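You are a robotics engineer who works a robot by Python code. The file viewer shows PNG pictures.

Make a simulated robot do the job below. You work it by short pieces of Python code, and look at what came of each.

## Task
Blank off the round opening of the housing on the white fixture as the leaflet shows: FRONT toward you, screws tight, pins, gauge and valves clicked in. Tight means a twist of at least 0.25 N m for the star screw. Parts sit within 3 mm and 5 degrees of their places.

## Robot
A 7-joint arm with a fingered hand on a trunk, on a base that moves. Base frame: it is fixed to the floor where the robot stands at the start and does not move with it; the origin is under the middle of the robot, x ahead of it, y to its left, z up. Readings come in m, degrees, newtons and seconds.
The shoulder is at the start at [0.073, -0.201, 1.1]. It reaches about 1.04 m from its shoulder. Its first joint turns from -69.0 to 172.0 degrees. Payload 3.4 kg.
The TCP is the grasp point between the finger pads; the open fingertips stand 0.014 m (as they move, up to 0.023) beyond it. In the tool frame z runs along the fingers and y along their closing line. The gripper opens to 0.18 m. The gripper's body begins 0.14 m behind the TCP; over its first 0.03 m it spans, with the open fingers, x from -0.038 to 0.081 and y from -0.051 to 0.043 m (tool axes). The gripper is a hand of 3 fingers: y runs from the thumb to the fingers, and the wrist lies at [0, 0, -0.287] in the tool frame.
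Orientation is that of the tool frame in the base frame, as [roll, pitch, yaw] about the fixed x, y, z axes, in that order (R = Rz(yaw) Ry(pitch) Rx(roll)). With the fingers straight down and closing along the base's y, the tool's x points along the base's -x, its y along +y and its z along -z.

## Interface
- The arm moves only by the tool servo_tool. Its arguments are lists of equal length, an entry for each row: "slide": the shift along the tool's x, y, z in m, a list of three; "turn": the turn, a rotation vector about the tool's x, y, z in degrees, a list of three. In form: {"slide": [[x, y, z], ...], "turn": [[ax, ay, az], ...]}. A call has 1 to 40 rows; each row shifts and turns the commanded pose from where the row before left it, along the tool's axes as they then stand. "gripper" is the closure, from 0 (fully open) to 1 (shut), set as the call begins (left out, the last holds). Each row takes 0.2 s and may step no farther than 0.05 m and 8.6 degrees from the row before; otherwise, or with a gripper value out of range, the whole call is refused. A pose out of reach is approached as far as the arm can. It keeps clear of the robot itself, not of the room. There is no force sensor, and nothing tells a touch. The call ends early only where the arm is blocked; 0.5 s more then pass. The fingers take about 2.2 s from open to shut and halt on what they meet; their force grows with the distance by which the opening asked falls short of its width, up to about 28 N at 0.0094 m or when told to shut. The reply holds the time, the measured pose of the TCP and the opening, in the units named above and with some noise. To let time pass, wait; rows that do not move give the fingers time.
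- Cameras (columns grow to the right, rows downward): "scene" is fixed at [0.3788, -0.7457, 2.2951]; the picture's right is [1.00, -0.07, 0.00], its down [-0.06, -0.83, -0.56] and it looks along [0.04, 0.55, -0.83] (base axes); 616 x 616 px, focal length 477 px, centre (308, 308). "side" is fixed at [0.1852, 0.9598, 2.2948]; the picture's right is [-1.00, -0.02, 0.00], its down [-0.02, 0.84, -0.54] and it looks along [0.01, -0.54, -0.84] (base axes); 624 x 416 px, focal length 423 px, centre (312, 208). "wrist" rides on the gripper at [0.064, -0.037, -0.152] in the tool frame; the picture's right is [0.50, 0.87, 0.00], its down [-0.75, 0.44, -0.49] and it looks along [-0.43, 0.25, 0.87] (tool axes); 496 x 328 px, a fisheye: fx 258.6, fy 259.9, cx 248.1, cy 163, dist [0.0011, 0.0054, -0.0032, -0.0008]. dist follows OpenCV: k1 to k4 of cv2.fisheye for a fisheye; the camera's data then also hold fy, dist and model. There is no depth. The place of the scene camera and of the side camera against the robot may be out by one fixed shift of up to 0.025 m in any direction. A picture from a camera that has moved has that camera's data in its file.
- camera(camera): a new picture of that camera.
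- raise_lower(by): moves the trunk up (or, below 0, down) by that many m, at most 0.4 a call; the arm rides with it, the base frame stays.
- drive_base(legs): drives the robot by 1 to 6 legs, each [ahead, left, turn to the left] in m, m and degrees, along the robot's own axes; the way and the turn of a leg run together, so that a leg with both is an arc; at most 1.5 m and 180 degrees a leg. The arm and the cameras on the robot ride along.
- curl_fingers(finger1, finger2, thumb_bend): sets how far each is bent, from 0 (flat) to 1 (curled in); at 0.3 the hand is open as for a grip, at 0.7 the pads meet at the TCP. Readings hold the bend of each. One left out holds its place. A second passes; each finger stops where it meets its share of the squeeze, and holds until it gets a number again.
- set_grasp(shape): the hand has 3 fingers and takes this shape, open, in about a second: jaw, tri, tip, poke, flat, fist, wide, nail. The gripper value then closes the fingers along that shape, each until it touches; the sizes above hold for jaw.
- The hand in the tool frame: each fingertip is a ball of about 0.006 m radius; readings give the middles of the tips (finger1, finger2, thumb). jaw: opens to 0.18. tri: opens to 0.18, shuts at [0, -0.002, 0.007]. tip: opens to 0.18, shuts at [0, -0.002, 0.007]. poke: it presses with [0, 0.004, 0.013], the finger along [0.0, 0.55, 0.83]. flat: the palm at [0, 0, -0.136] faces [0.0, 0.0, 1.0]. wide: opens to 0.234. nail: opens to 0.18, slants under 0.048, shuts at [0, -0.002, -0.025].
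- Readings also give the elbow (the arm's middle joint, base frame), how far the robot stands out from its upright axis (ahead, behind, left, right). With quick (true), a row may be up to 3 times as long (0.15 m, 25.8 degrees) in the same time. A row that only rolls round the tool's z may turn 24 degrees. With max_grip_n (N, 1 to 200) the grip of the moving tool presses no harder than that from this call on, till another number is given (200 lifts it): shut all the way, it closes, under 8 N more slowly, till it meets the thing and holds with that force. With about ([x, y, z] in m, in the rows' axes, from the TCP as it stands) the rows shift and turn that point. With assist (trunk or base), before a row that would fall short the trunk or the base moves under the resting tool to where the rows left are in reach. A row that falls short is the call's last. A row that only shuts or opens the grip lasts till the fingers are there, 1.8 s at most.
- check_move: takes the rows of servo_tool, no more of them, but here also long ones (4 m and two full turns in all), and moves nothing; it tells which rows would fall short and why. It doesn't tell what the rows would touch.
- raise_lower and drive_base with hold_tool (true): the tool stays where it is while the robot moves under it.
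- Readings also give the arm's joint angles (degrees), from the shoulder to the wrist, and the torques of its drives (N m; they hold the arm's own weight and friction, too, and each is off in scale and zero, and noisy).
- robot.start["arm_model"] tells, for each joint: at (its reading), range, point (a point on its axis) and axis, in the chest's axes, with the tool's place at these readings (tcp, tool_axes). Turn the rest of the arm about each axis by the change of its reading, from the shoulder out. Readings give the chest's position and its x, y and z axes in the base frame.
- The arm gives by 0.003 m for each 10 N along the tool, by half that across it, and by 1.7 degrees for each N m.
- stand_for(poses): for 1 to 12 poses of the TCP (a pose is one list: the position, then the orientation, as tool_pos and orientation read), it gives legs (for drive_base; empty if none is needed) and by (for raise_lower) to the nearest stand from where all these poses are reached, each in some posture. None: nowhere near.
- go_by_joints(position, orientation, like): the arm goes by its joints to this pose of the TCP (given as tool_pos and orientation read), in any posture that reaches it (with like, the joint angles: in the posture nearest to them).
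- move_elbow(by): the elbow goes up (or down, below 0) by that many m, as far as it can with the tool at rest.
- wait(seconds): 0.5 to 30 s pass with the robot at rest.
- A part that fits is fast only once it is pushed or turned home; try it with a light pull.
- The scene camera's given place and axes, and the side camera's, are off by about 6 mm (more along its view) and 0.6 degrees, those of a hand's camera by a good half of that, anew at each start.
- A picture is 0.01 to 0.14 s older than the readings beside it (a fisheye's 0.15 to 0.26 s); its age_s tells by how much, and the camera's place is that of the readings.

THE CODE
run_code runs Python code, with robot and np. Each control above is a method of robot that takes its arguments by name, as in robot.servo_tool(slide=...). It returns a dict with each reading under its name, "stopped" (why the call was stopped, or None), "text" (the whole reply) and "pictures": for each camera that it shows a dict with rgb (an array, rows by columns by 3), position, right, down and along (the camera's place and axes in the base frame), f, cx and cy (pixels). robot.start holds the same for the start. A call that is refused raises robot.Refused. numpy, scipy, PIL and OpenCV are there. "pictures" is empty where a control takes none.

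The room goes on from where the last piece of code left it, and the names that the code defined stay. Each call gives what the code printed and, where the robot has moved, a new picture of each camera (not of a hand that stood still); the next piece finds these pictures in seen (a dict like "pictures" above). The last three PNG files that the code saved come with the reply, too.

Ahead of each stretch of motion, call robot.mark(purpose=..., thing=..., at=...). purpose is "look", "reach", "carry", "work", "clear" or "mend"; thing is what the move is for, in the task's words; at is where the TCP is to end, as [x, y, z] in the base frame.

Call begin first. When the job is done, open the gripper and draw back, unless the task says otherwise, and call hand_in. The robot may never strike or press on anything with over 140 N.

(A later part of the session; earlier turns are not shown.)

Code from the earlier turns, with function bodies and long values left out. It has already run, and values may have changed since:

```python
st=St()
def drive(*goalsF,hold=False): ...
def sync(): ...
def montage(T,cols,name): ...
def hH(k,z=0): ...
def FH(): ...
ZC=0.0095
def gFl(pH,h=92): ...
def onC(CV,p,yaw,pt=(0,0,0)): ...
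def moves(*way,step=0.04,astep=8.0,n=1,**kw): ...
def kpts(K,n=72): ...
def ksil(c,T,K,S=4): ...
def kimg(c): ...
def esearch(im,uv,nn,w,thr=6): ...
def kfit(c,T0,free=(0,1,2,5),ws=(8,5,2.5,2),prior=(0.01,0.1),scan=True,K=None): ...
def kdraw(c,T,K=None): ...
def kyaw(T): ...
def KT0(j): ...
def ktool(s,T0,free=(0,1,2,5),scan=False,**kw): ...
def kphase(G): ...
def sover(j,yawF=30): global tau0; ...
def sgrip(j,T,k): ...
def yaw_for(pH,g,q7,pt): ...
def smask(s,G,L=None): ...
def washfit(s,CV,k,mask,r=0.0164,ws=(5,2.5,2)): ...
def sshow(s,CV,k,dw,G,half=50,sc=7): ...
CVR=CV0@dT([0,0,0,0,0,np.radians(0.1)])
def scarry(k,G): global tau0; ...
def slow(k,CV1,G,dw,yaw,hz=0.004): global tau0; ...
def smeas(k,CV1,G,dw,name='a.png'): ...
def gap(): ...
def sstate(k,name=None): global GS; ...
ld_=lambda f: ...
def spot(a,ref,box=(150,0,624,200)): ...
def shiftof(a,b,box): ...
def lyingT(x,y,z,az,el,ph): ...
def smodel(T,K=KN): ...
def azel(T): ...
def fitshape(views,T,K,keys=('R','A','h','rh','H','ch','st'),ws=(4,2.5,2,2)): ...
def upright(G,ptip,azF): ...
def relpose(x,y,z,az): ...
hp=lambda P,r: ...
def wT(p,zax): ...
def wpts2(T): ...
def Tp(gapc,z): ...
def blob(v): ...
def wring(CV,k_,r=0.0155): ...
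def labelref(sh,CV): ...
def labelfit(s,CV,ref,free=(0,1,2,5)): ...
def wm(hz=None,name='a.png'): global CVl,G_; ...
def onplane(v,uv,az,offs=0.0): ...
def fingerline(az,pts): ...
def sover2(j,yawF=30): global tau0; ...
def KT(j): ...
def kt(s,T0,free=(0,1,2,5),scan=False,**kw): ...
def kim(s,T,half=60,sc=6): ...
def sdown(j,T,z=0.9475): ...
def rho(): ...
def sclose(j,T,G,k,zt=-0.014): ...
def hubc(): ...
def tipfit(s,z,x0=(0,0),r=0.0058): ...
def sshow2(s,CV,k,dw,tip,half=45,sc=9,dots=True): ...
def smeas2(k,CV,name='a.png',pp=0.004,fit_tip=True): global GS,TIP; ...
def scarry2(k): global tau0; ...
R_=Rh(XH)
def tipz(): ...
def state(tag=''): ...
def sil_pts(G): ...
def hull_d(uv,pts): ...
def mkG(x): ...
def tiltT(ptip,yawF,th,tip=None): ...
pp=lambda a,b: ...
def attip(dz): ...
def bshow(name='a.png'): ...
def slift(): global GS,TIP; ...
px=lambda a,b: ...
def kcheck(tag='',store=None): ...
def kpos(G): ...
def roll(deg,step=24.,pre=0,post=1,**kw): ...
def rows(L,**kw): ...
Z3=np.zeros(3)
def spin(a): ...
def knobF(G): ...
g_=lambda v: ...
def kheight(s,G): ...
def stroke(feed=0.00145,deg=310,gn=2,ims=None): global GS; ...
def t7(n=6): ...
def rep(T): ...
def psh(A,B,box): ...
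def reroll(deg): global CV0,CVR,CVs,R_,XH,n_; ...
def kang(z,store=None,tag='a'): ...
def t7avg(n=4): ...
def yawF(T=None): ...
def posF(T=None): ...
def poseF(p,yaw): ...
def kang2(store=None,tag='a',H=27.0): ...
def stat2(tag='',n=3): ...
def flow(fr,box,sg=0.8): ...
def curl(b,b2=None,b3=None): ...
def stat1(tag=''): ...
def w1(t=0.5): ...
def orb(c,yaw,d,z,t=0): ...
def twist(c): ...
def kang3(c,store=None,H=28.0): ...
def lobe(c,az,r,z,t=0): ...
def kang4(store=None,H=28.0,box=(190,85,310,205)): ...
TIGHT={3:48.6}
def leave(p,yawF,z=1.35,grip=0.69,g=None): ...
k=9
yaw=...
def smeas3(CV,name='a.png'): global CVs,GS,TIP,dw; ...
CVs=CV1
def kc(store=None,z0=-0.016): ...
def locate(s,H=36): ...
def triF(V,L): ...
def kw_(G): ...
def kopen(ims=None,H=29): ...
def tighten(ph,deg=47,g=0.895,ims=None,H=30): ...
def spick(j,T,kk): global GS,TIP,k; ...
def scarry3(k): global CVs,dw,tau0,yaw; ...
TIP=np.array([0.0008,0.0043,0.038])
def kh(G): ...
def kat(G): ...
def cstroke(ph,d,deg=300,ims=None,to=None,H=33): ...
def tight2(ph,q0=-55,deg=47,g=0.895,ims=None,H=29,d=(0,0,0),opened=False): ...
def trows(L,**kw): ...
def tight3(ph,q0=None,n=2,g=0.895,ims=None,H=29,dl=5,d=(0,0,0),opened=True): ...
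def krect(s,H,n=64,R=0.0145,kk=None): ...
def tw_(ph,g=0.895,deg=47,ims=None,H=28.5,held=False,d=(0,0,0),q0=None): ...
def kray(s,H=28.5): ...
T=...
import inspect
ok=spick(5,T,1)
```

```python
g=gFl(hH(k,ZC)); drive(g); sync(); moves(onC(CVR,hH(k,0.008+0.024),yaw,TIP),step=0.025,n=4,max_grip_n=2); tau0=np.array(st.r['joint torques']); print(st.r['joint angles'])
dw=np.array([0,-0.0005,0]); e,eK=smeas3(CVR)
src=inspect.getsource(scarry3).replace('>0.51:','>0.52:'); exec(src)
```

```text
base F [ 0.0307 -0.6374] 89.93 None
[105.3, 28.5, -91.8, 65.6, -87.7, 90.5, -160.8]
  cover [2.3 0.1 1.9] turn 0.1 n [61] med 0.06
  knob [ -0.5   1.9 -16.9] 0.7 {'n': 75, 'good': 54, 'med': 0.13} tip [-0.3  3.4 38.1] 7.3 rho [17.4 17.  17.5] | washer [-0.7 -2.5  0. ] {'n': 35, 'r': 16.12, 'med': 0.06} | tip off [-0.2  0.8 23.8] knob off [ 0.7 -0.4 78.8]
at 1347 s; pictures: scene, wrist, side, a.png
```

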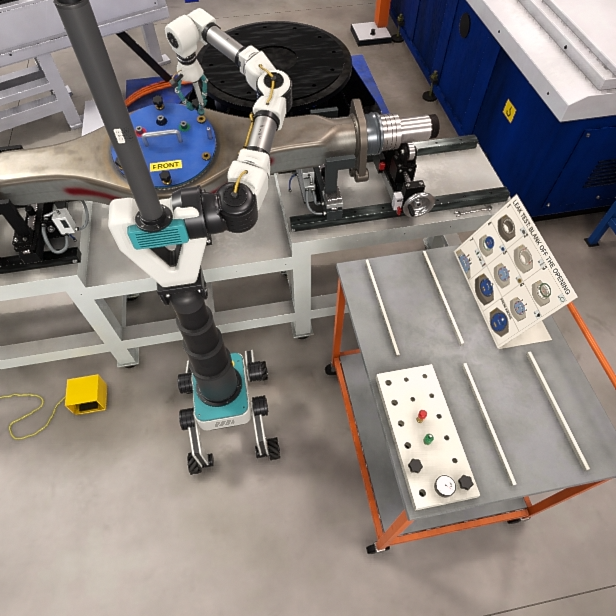

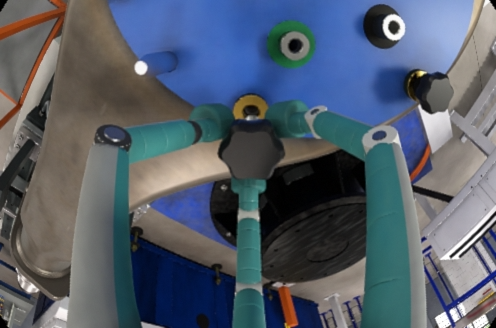

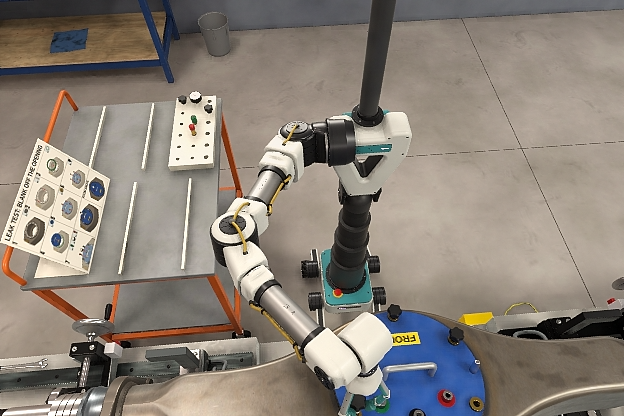

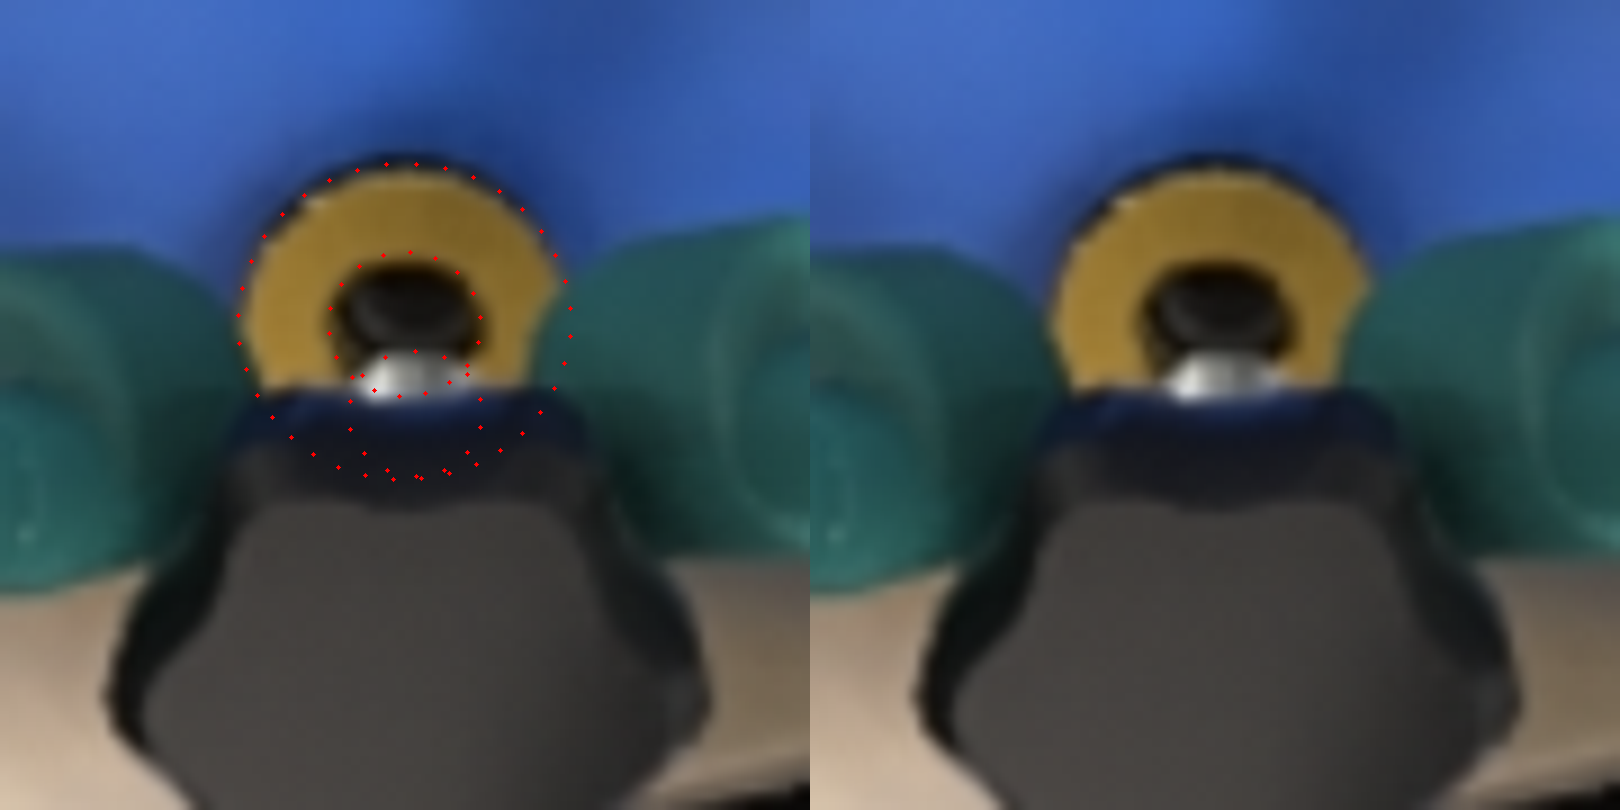

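```python
T1=st.T.copy(); T1[:3,3]+=R_@np.array([0.0,-0.0003,0.0045-e[2]]); moves(T1,step=0.011,n=3); e,eK=smeas3(CVs); stat1()
```

```text
cover [ 0.8 -1.1  0.6] turn 0.1 n [64] med 0.12
  knob [ -0.    1.8 -17.9] 0.4 {'n': 71, 'good': 62, 'med': 0.19} tip [-0.2  3.4 37.1] 7.8 rho [17.4 17.  17.5] | washer [-0.8 -2.2  0. ] {'n': 27, 'r': 16.34, 'med': 0.07} | tip off [-1.4  1.6  6.8] knob off [-0.8  0.2 61.8]
 1347.6 q7 -160.9 t7 0.05 F [-0.4 -0.1 -0.7] pos [-0.6 -3.6 45.5] rho [17.4 17.  17.5] az [ 4. -2. -1.] z [6.6 6.  6.6]
at 1348 s; pictures: scene, wrist, side, a.png
```

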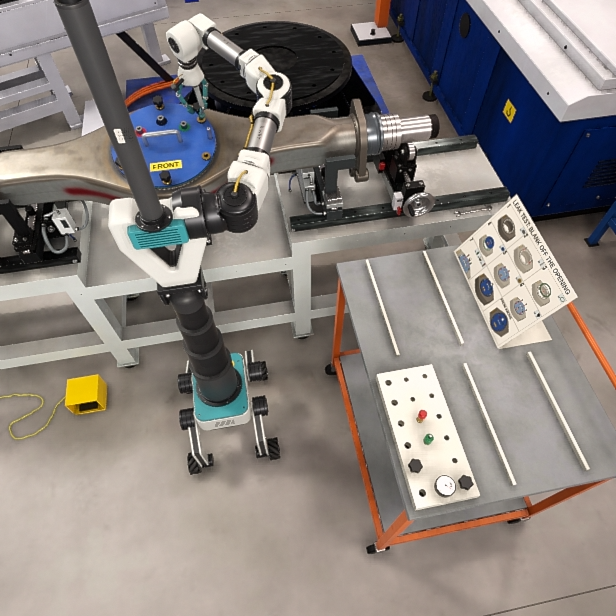

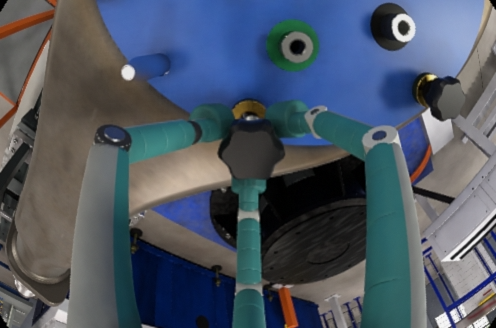

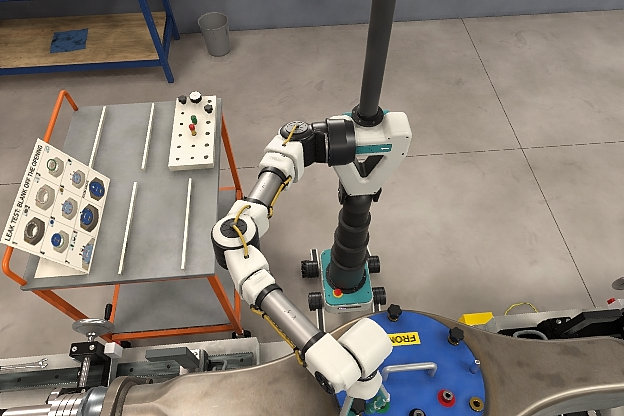

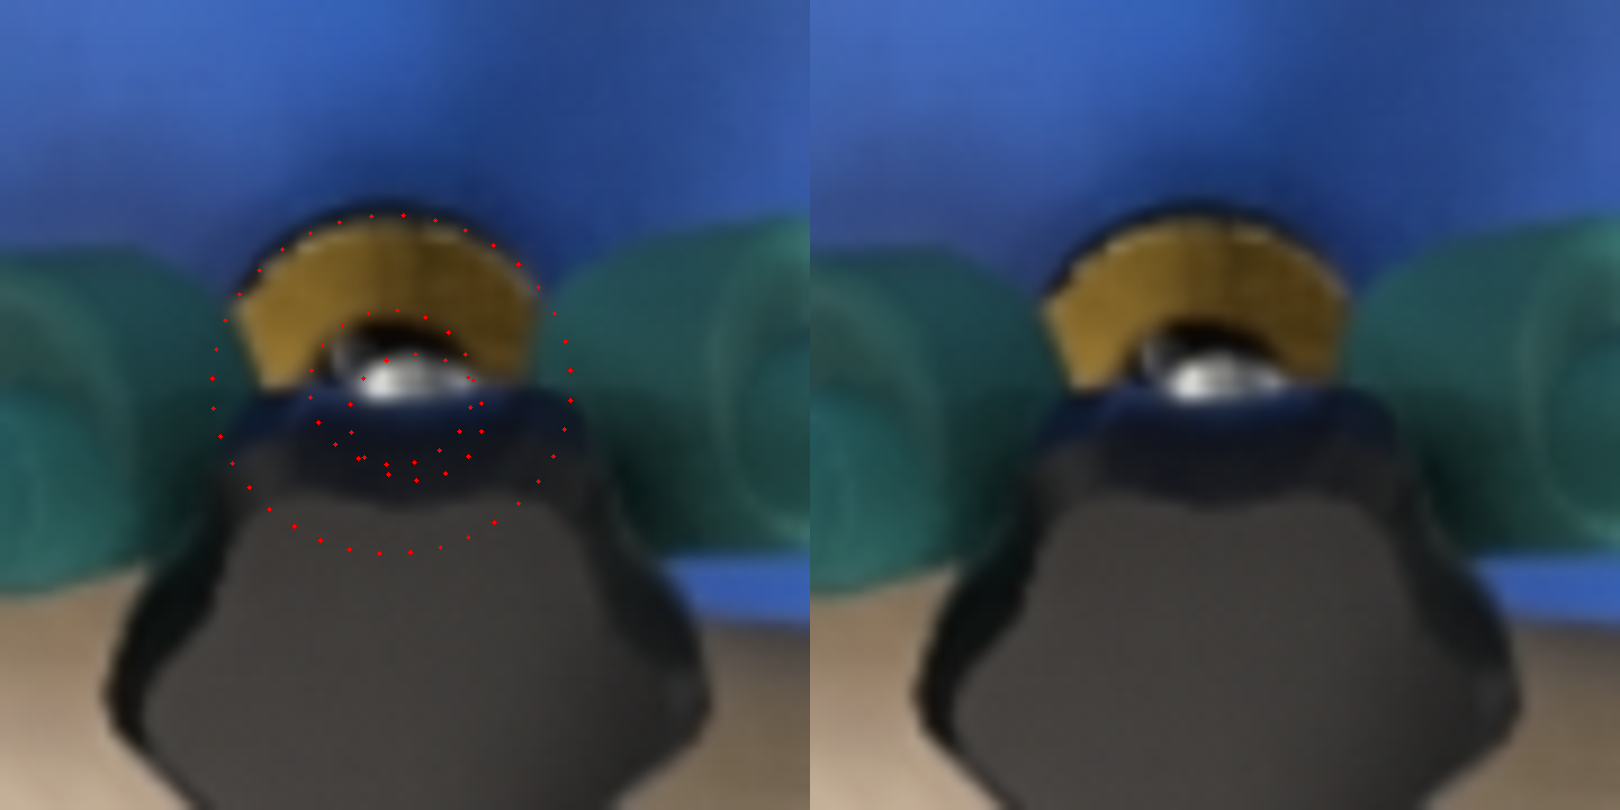

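```python
ims=[]
rows([((0.0013,-0.0011,-0.003),0),((0,0,-0.003),0),((0,0,-0.003),0),((0,0,-0.002),0),(Z3,0),(Z3,0),(Z3,0)]); stat1(); G=kc(ims); montage(ims,1,'a.png')
```

```text
1349.4 q7 -161.1 t7 0.01 F [-0.3 -0.1 -0.9] pos [ 0.7 -2.9 34.5] rho [16.4 17.1 14.9] az [ 2. -5.  1.] z [6.9 7.  7.2]
   knob [ -0.6   1.8 -17.5] 0.3 {'n': 75, 'good': 63, 'med': 0.15} off [ 1.  -0.7 50.4] rho [16.4 17.1 14.9]
at 1350 s; pictures: scene, wrist, side, a.png
```

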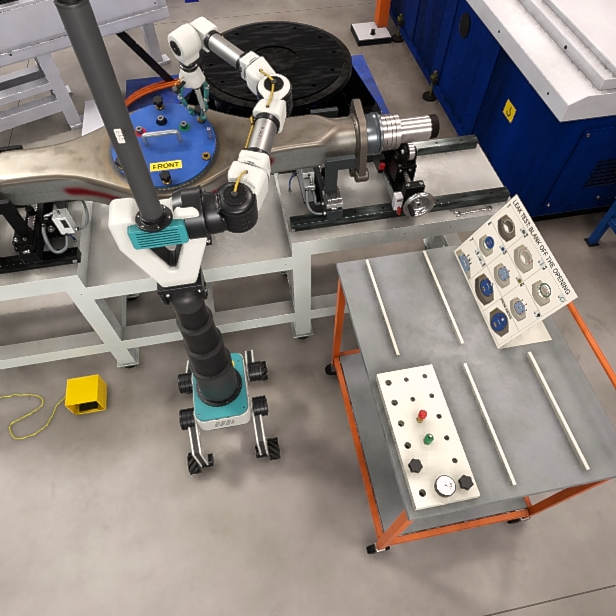

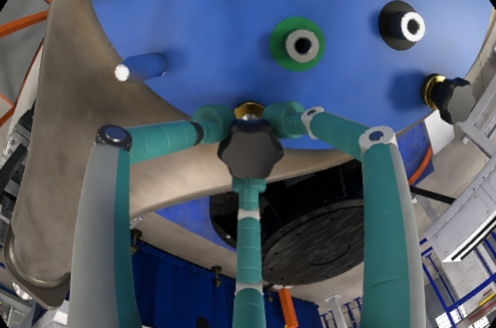

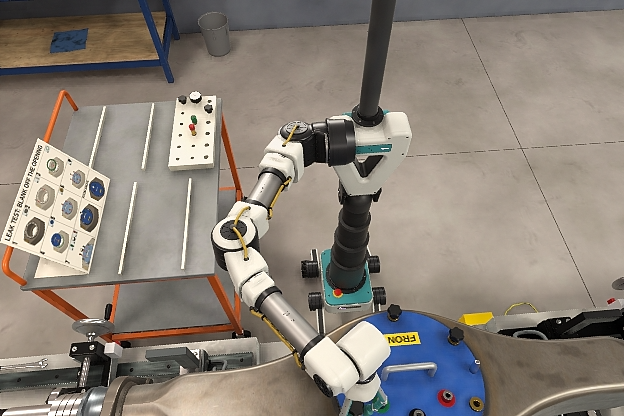

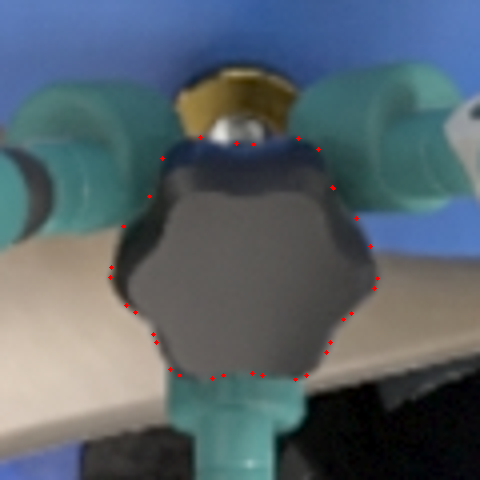

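```python
rows([((-0.0004,0.0012,-0.003),0),((-0.0003,0.0011,-0.003),0),((0,0,-0.003),0),((0,0,-0.002),0),((0,0,-0.0015),0),(Z3,0),(Z3,0),(Z3,0)]); stat1(); G=kc(ims); montage(ims,2,'a.png')
```

```text
1351.6 q7 -161.3 t7 0.07 F [-0.3 -0.2 -1.1] pos [-0.2 -1.7 21.4] rho [16.4 17.4 14. ] az [ 2.  4. -1.] z [6.9 6.8 7.2]
   knob [  0.    2.4 -16.9] 0.5 {'n': 71, 'good': 63, 'med': 0.26} off [-0.5  2.  37.3] rho [16.4 17.4 14. ]
at 1352 s; pictures: scene, wrist, side, a.png
```

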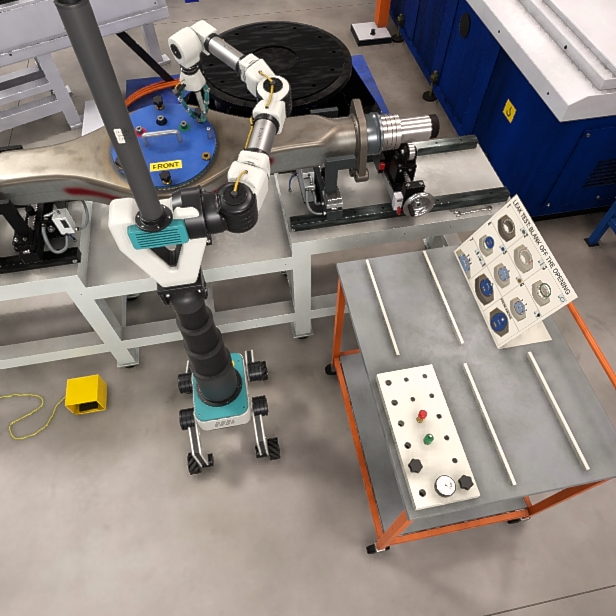

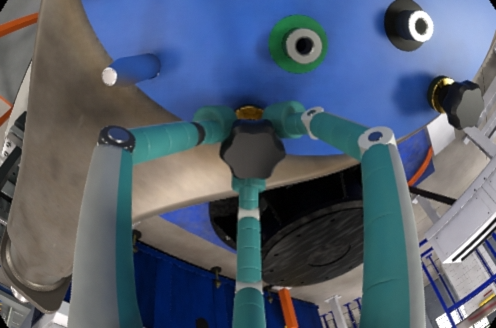

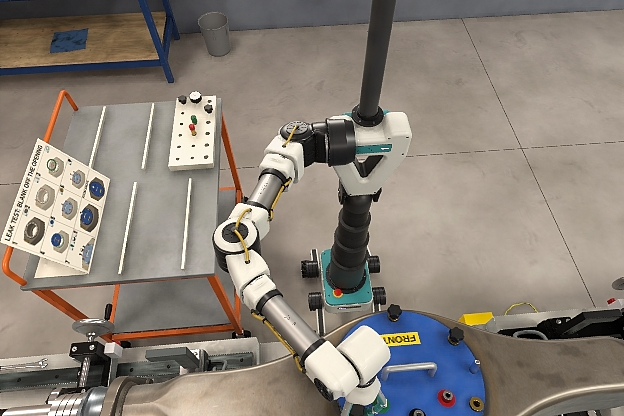

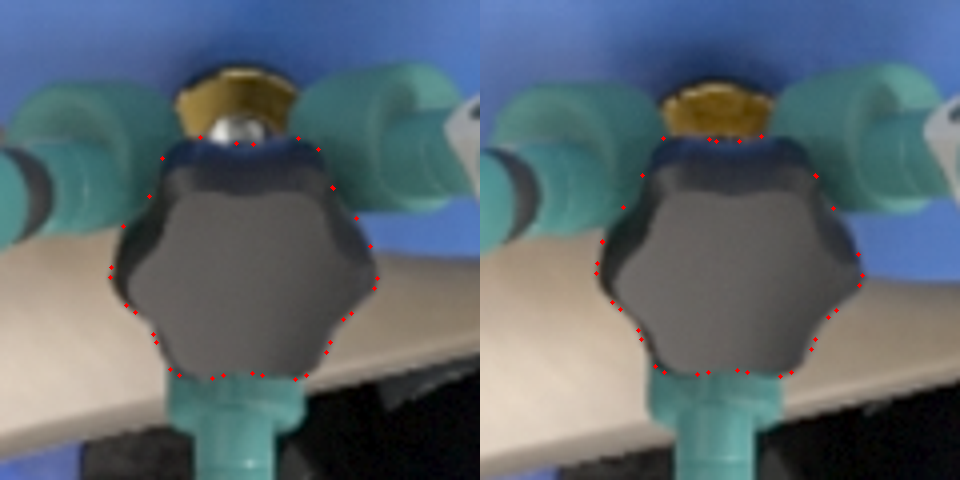

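```python
robot.mark(purpose='work',thing='star screw',at=[round(float(x),3) for x in st.T[:3,3]])
rows([((0,0.0004,-0.0005),4)]+spin(92)+[(Z3,0)]); stat1(); G=kc(ims); G2=kopen(ims,H=37); montage(ims[-2:],2,'a.png')
```

```text
1353.5 q7 -65.5 t7 0.08 F [-1.1 -2.  -7.6] pos [ 1.2 -0.6 19.1] rho [16.4 15.2 18.5] az [-3. -0. -2.] z [6.6 6.3 7.5]
   knob [  1.4  -1.8 -17.3] -7.5 {'n': 62, 'good': 41, 'med': 0.27} off [-1.9  1.1 37.2] rho [16.4 15.2 18.5]
   KNOB 12.8 angle 49.3 phase -5.2 at [-0.7  0.2] {'n': 54, 'good': 46, 'med': 0.18}
at 1355 s; pictures: scene, wrist, side, a.png
```

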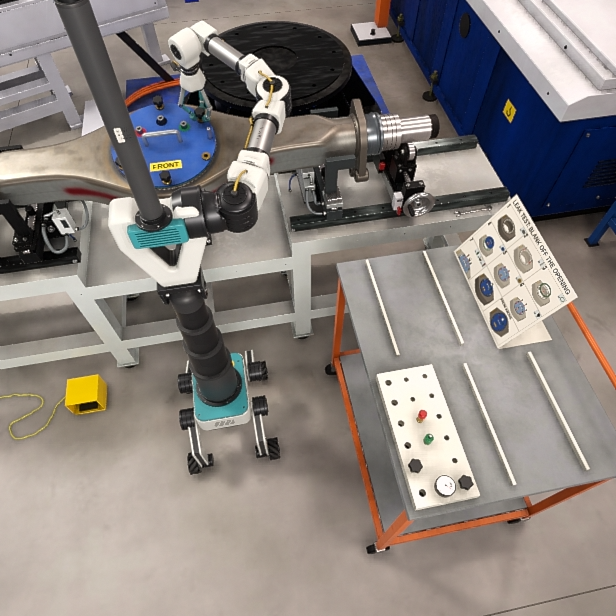

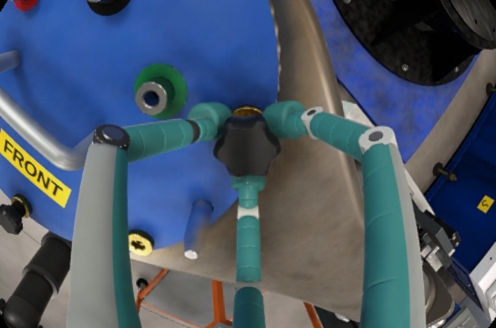

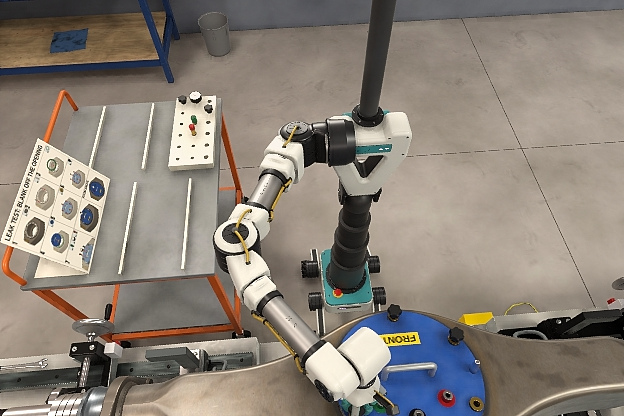

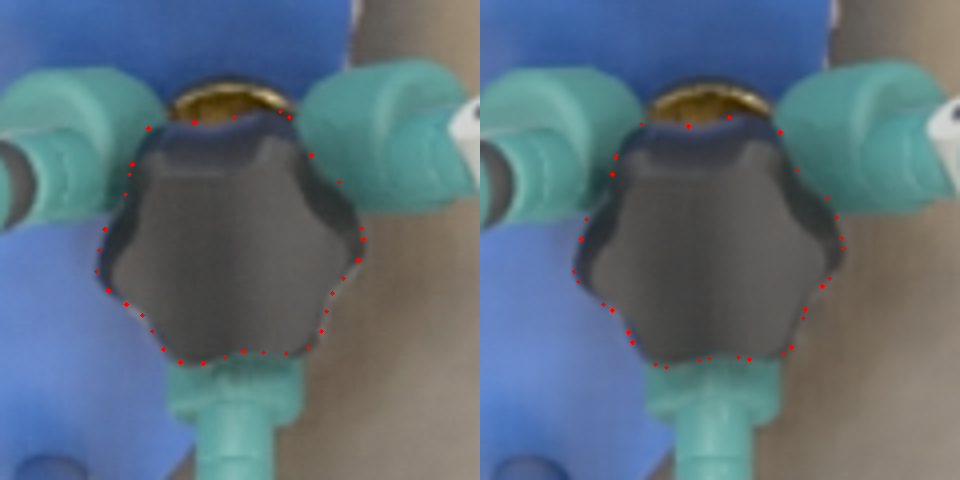

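```python
print(posF())
rows([((-0.0012,0.0007,0),8)]+spin(222)+[(Z3,0)]); stat1(); G=kopen(ims,H=36); montage(ims[-2:],2,'a.png')
```

```text
[ 0.3684 -1.1019 20.4974]
 1360.7 q7 164.6 t7 0.08 F [ 0.2 -0.3 -8. ] pos [-0.1  0.  20. ] rho [18.2 17.3 16.9] az [-3.  1. -0.] z [8.6 8.2 7. ]
   KNOB 59.3 angle 35.9 phase -8.7 at [-1.2  0.2] {'n': 64, 'good': 61, 'med': 0.15}
at 1361 s; pictures: scene, wrist, side, a.png
```

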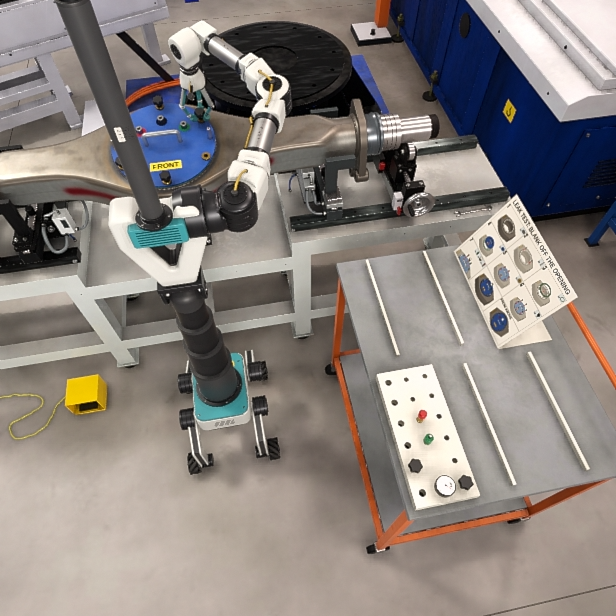

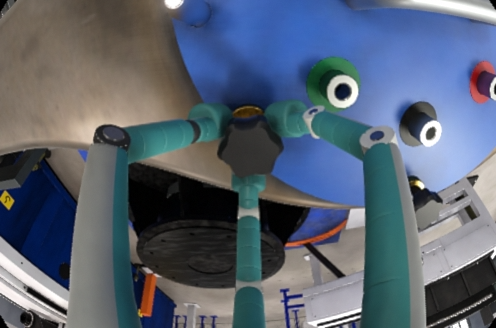

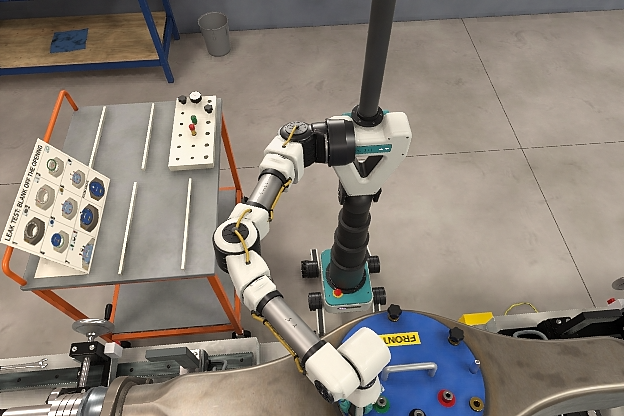

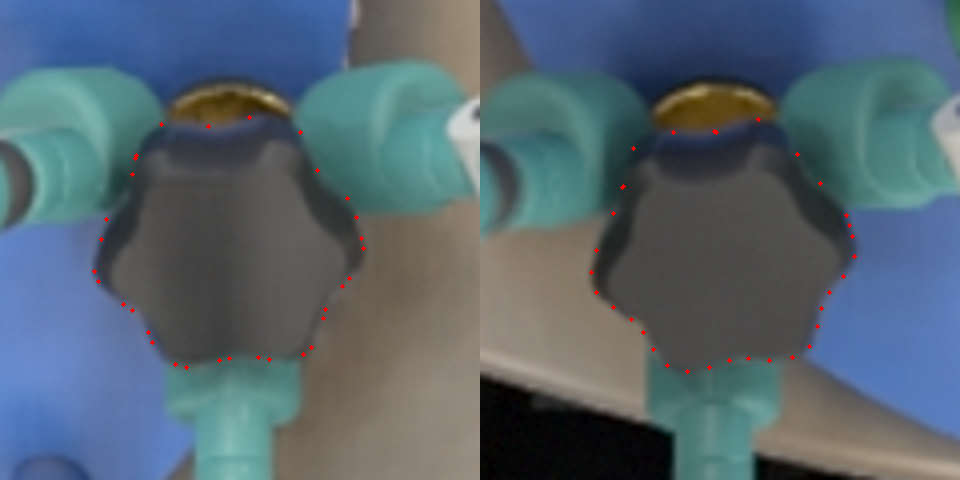

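```python
tot=317; ims=[]
for dz,Hs in [((-0.4,0.2,0),34.5),((0,0,-1.5),33),((0,0,-1.5),31.5)]:
    p0=kphase(G); G=cstroke(p0,dz,to=167,H=Hs,ims=ims); print(posF().round(1))
    if abs(FH()).max()>14 or not -22<kphase(G)<3: break
montage(ims,3,'a.png')
```

```text
stroke 311 1371.0 q7 166.5 t7 0.11 F [ 0.5  0.1 -5.3] pos [-0.6  0.9 19.2] rho [16.9 16.4 17.9] az [-3. -4. -2.] z [7.2 7.3 7. ]
   KNOB 48.0 angle 24.4 phase -22.1 at [-1.2  0.5] {'n': 65, 'good': 60, 'med': 0.11}
[-1.2 -0.2 20.5]
at 1371 s; pictures: scene, wrist, side, a.png
```

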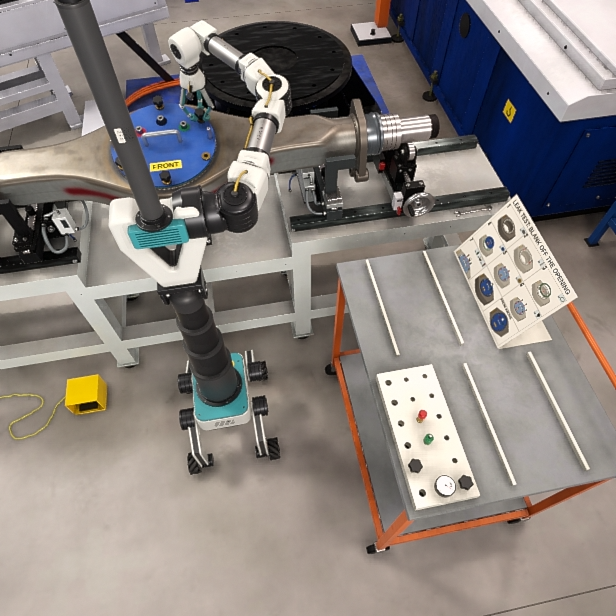

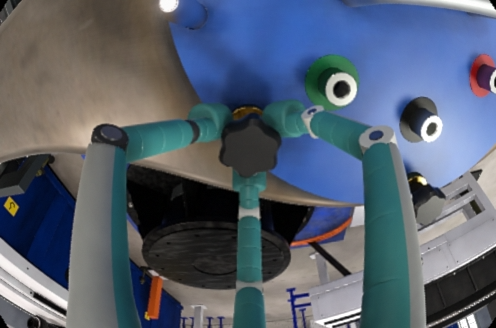

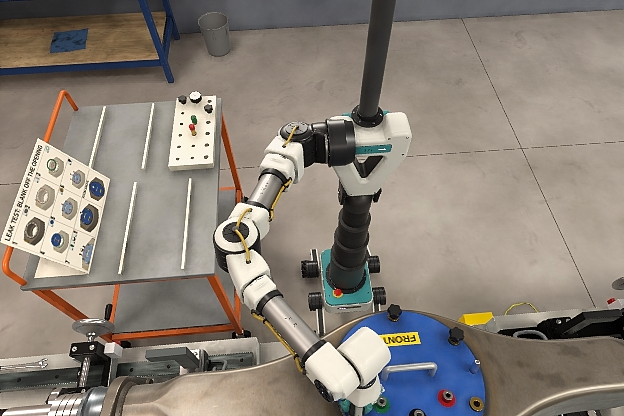

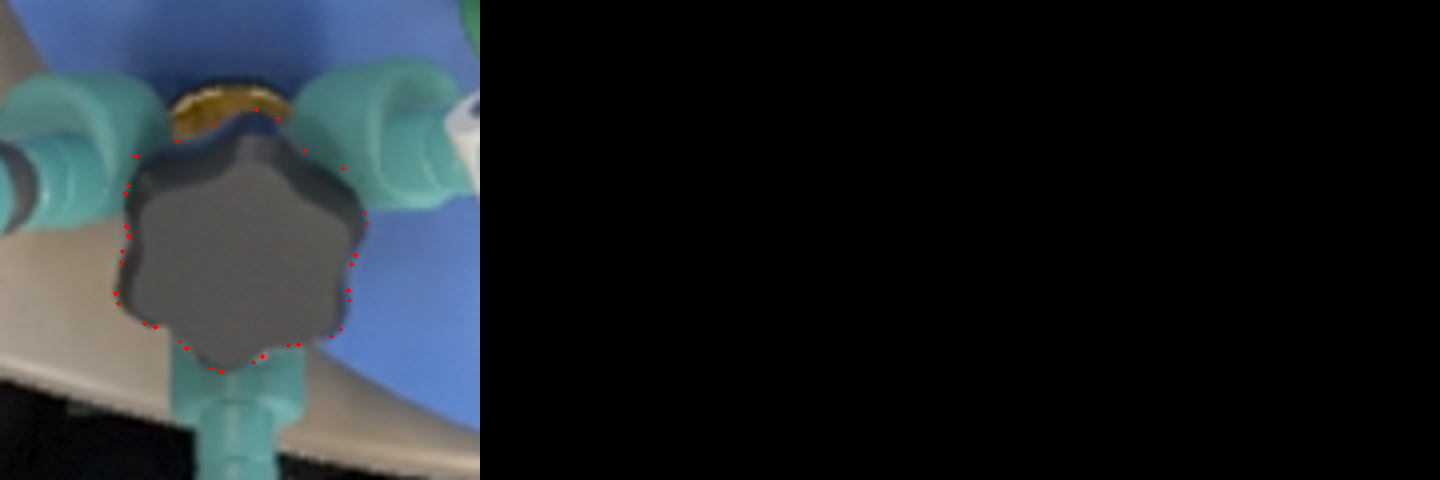

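```python
tot+=289; ims=[]
for dz,Hs in [((0,0,-1.7),33),((0,0,-1.5),31.5)]:
    p0=kphase(G); G=cstroke(p0,dz,to=167,H=Hs,ims=ims); print(posF().round(1))
    if abs(FH()).max()>14 or not -26<kphase(G)<3: break
montage(ims,2,'a.png')
```

```text
stroke 322 1381.0 q7 167.0 t7 0.07 F [-1.8  0.4 -7. ] pos [-1.3 -0.4 18.6] rho [16.1 16.8 18.1] az [-1. -3.  1.] z [7.1 6.7 6.9]
   KNOB 46.2 angle 22.8 phase -24.2 at [-2.   0.1] {'n': 68, 'good': 62, 'med': 0.13}
[-1.2 -0.2 18.8]
stroke 324 1390.2 q7 166.9 t7 0.08 F [-2.4  0.6 -8.5] pos [-0.4 -0.9 16.9] rho [19.4 19.8 19.5] az [-3. -0.  1.] z [6.8 6.9 6.8]
   KNOB 0.6 angle 37.2 phase -9.7 at [-1.2 -1. ] {'n': 66, 'good': 53, 'med': 0.19}
[-1.2 -0.2 17.3]
at 1390 s; pictures: scene, wrist, side, a.png
```

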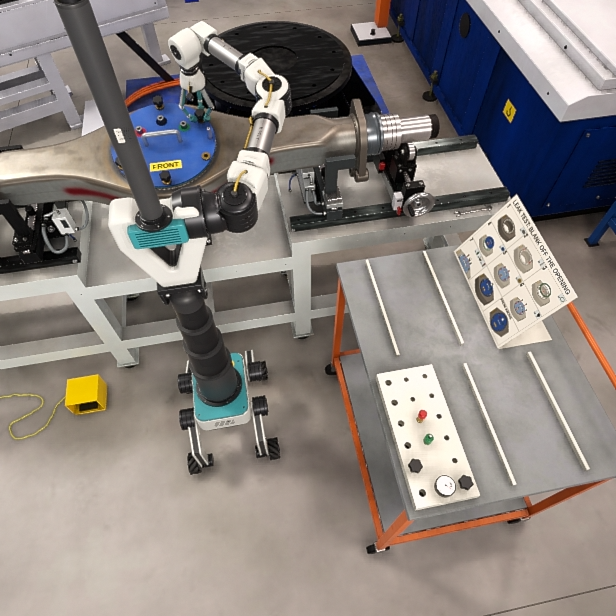

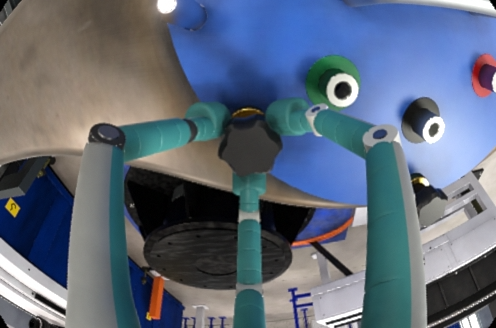

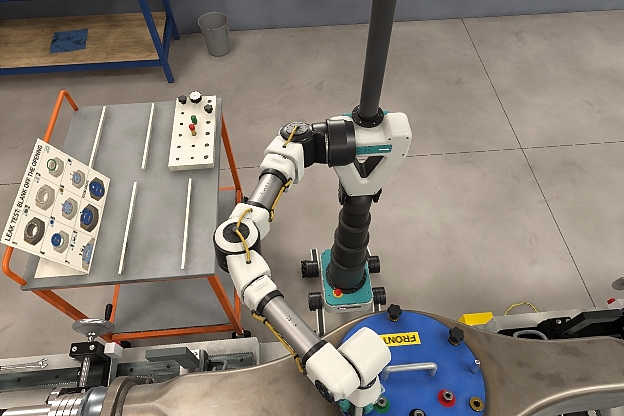

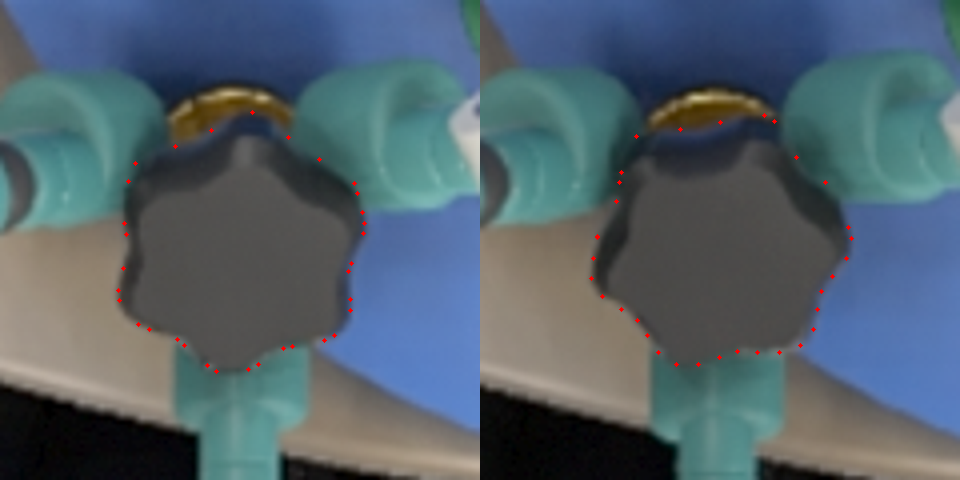

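```python
tot=1218; ims=[]
G=cstroke(kphase(G),(0,0,-3.0),to=167,H=30,ims=ims); print(posF().round(1)); montage(ims,1,'a.png')
```

```text
stroke 309 1399.6 q7 167.4 t7 0.0 F [ 0.2 -0.4 -9.1] pos [ 1.8  0.3 13.6] rho [18.1 17.5 16.8] az [ 1. -0.  1.] z [6.7 7.3 7.4]
   KNOB 4.1 angle 40.6 phase -6.8 at [0.2 0.4] {'n': 59, 'good': 57, 'med': 0.1}
[-1.2 -0.2 14.3]
at 1400 s; pictures: scene, wrist, side, a.png
```

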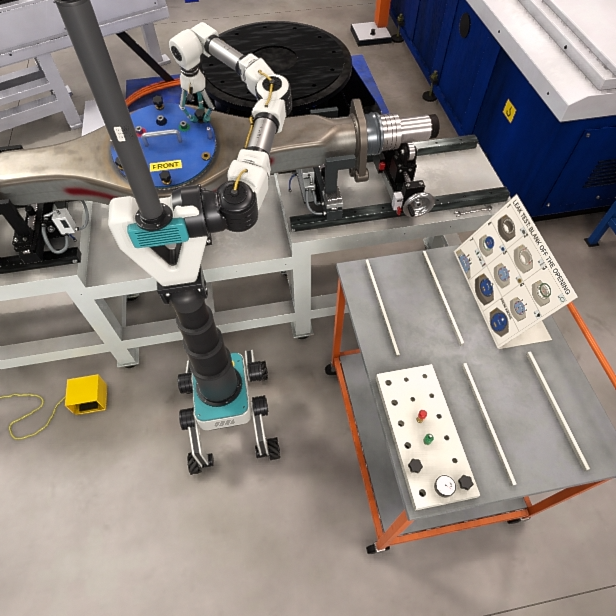

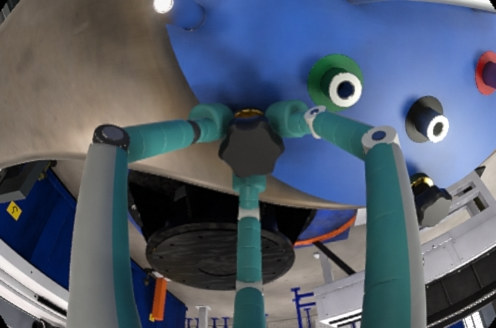

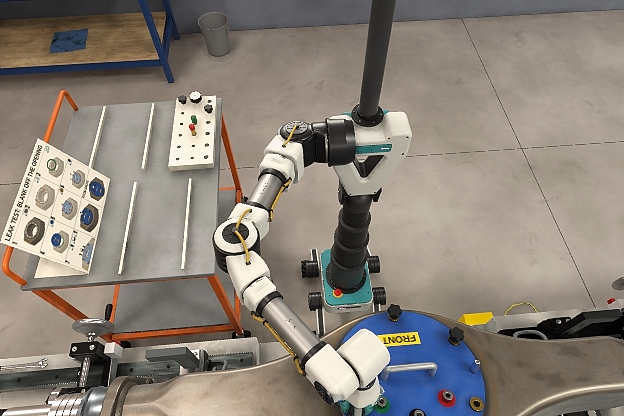

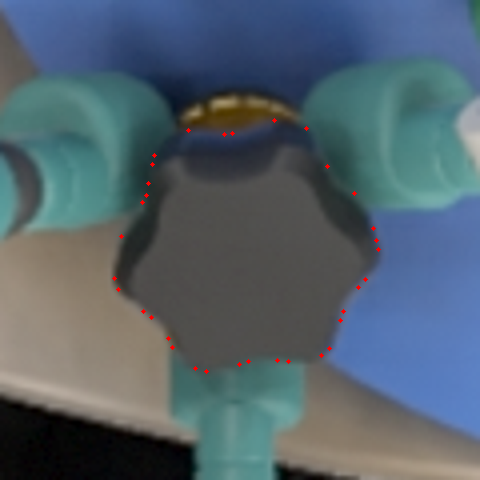

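```python
tot=1521; ims=[]
def regrip(ph,d=(0,0,0),q0=-136):
    q7=st.r['joint angles'][6]; back=ph+60*np.floor((q0-q7-ph)/60+0.5)
    if q7+back<-163: back+=60
    rows([(Z3,0),(np.array(d)/1000,-4)]+spin(back+4),gripper=0.75); rows([(Z3,0)]*2,gripper=0.875,max_grip_n=2)
regrip(kphase(G),(0,0,-0.5)); q_0=st.r['joint angles'][6]
rows(spin(23),gripper=0.875,max_grip_n=2); rows(spin(72),gripper=0.875,max_grip_n=200); stat1('95'); G=kopen(ims,29.5); montage(ims,1,'a.png')
```

```text
95 1411.9 q7 -44.7 t7 -0.1 F [ -1.8   0.9 -11. ] pos [-1.1  1.8 11.7] rho [16.5 18.5 17.8] az [ 1. -1.  0.] z [7.1 8.1 7. ]
   KNOB 55.3 angle 31.8 phase 16.5 at [-1.2  0.9] {'n': 60, 'good': 49, 'med': 0.28}
at 1413 s; pictures: scene, wrist, side, a.png
```

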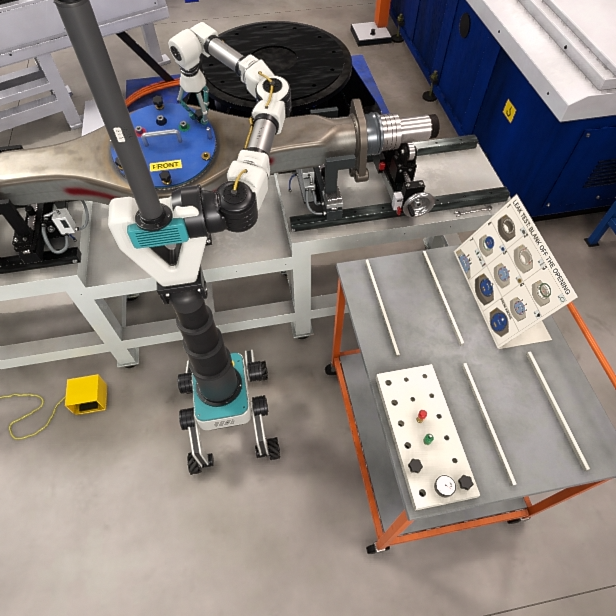

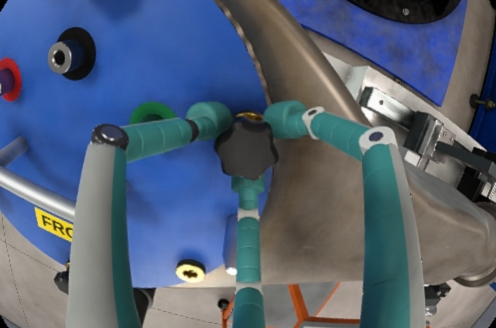

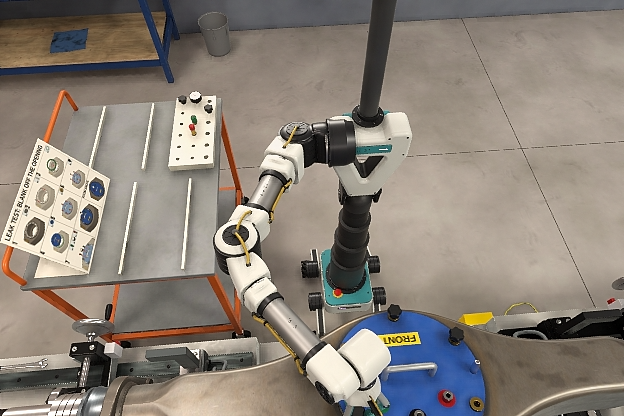

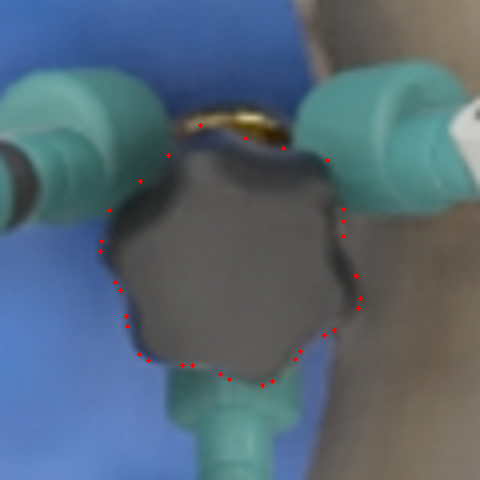

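```python
def kang(G=None):
    s=st.views[-1]; T=s['T']@G; M=R_.T@T[:3,:3]; return (-np.degrees(np.arctan2(M[1,0],M[0,0])))%60
ims=[]; a0=kang(G); A=[a0]
rows([(Z3,0)]*4,gripper=0.76); G=kopen(ims,29); A.append(kang(G))
for i in range(3):
    G=tw_(kphase(G),q0=-20,ims=ims); A.append(kang(G)); print('  step',round((A[-1]-A[-2]+15)%60-15,1))
    if abs(FH()).max()>12: break
montage(ims,4,'a.png')
```

```text
KNOB 43.6 angle 19.9 phase 4.8 at [-1.9  0.4] {'n': 92, 'good': 61, 'med': 0.36}
twist 1422.1 q7 6.8 t7 0.14 F [ -8.2  -4.9 -13.8] pos [-5.6 -2.3 11. ] rho [18.9 10.4 15. ] az [-0.  4.  0.] z [7.4 6.6 7.8]
   KNOB 55.7 angle 31.9 phase 25.1 at [-0.9  0.2] {'n': 99, 'good': 81, 'med': 0.19}
  step 12.1
twist 1428.7 q7 18.6 t7 0.16 F [ -5.1   1.4 -11.7] pos [-3.8  0.9 11.8] rho [16.3 15.  17.9] az [-8.  3. -1.] z [7.1 6.8 8.4]
   KNOB 59.9 angle 36.2 phase 17.1 at [0.1 0.1] {'n': 96, 'good': 72, 'med': 0.21}
  step 4.2
twist 1435.2 q7 23.0 t7 0.17 F [ -9.5  -1.9 -12.7] pos [-6.  -0.3 10.9] rho [20.  12.5 14. ] az [-1.  2.  0.] z [8.1 6.  7.3]
   KNOB 10.6 angle 47.0 phase 23.8 at [-2.4  0.5] {'n': 102, 'good': 84, 'med': 0.25}
  step 10.7
at 1437 s; pictures: scene, wrist, side, a.png
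```

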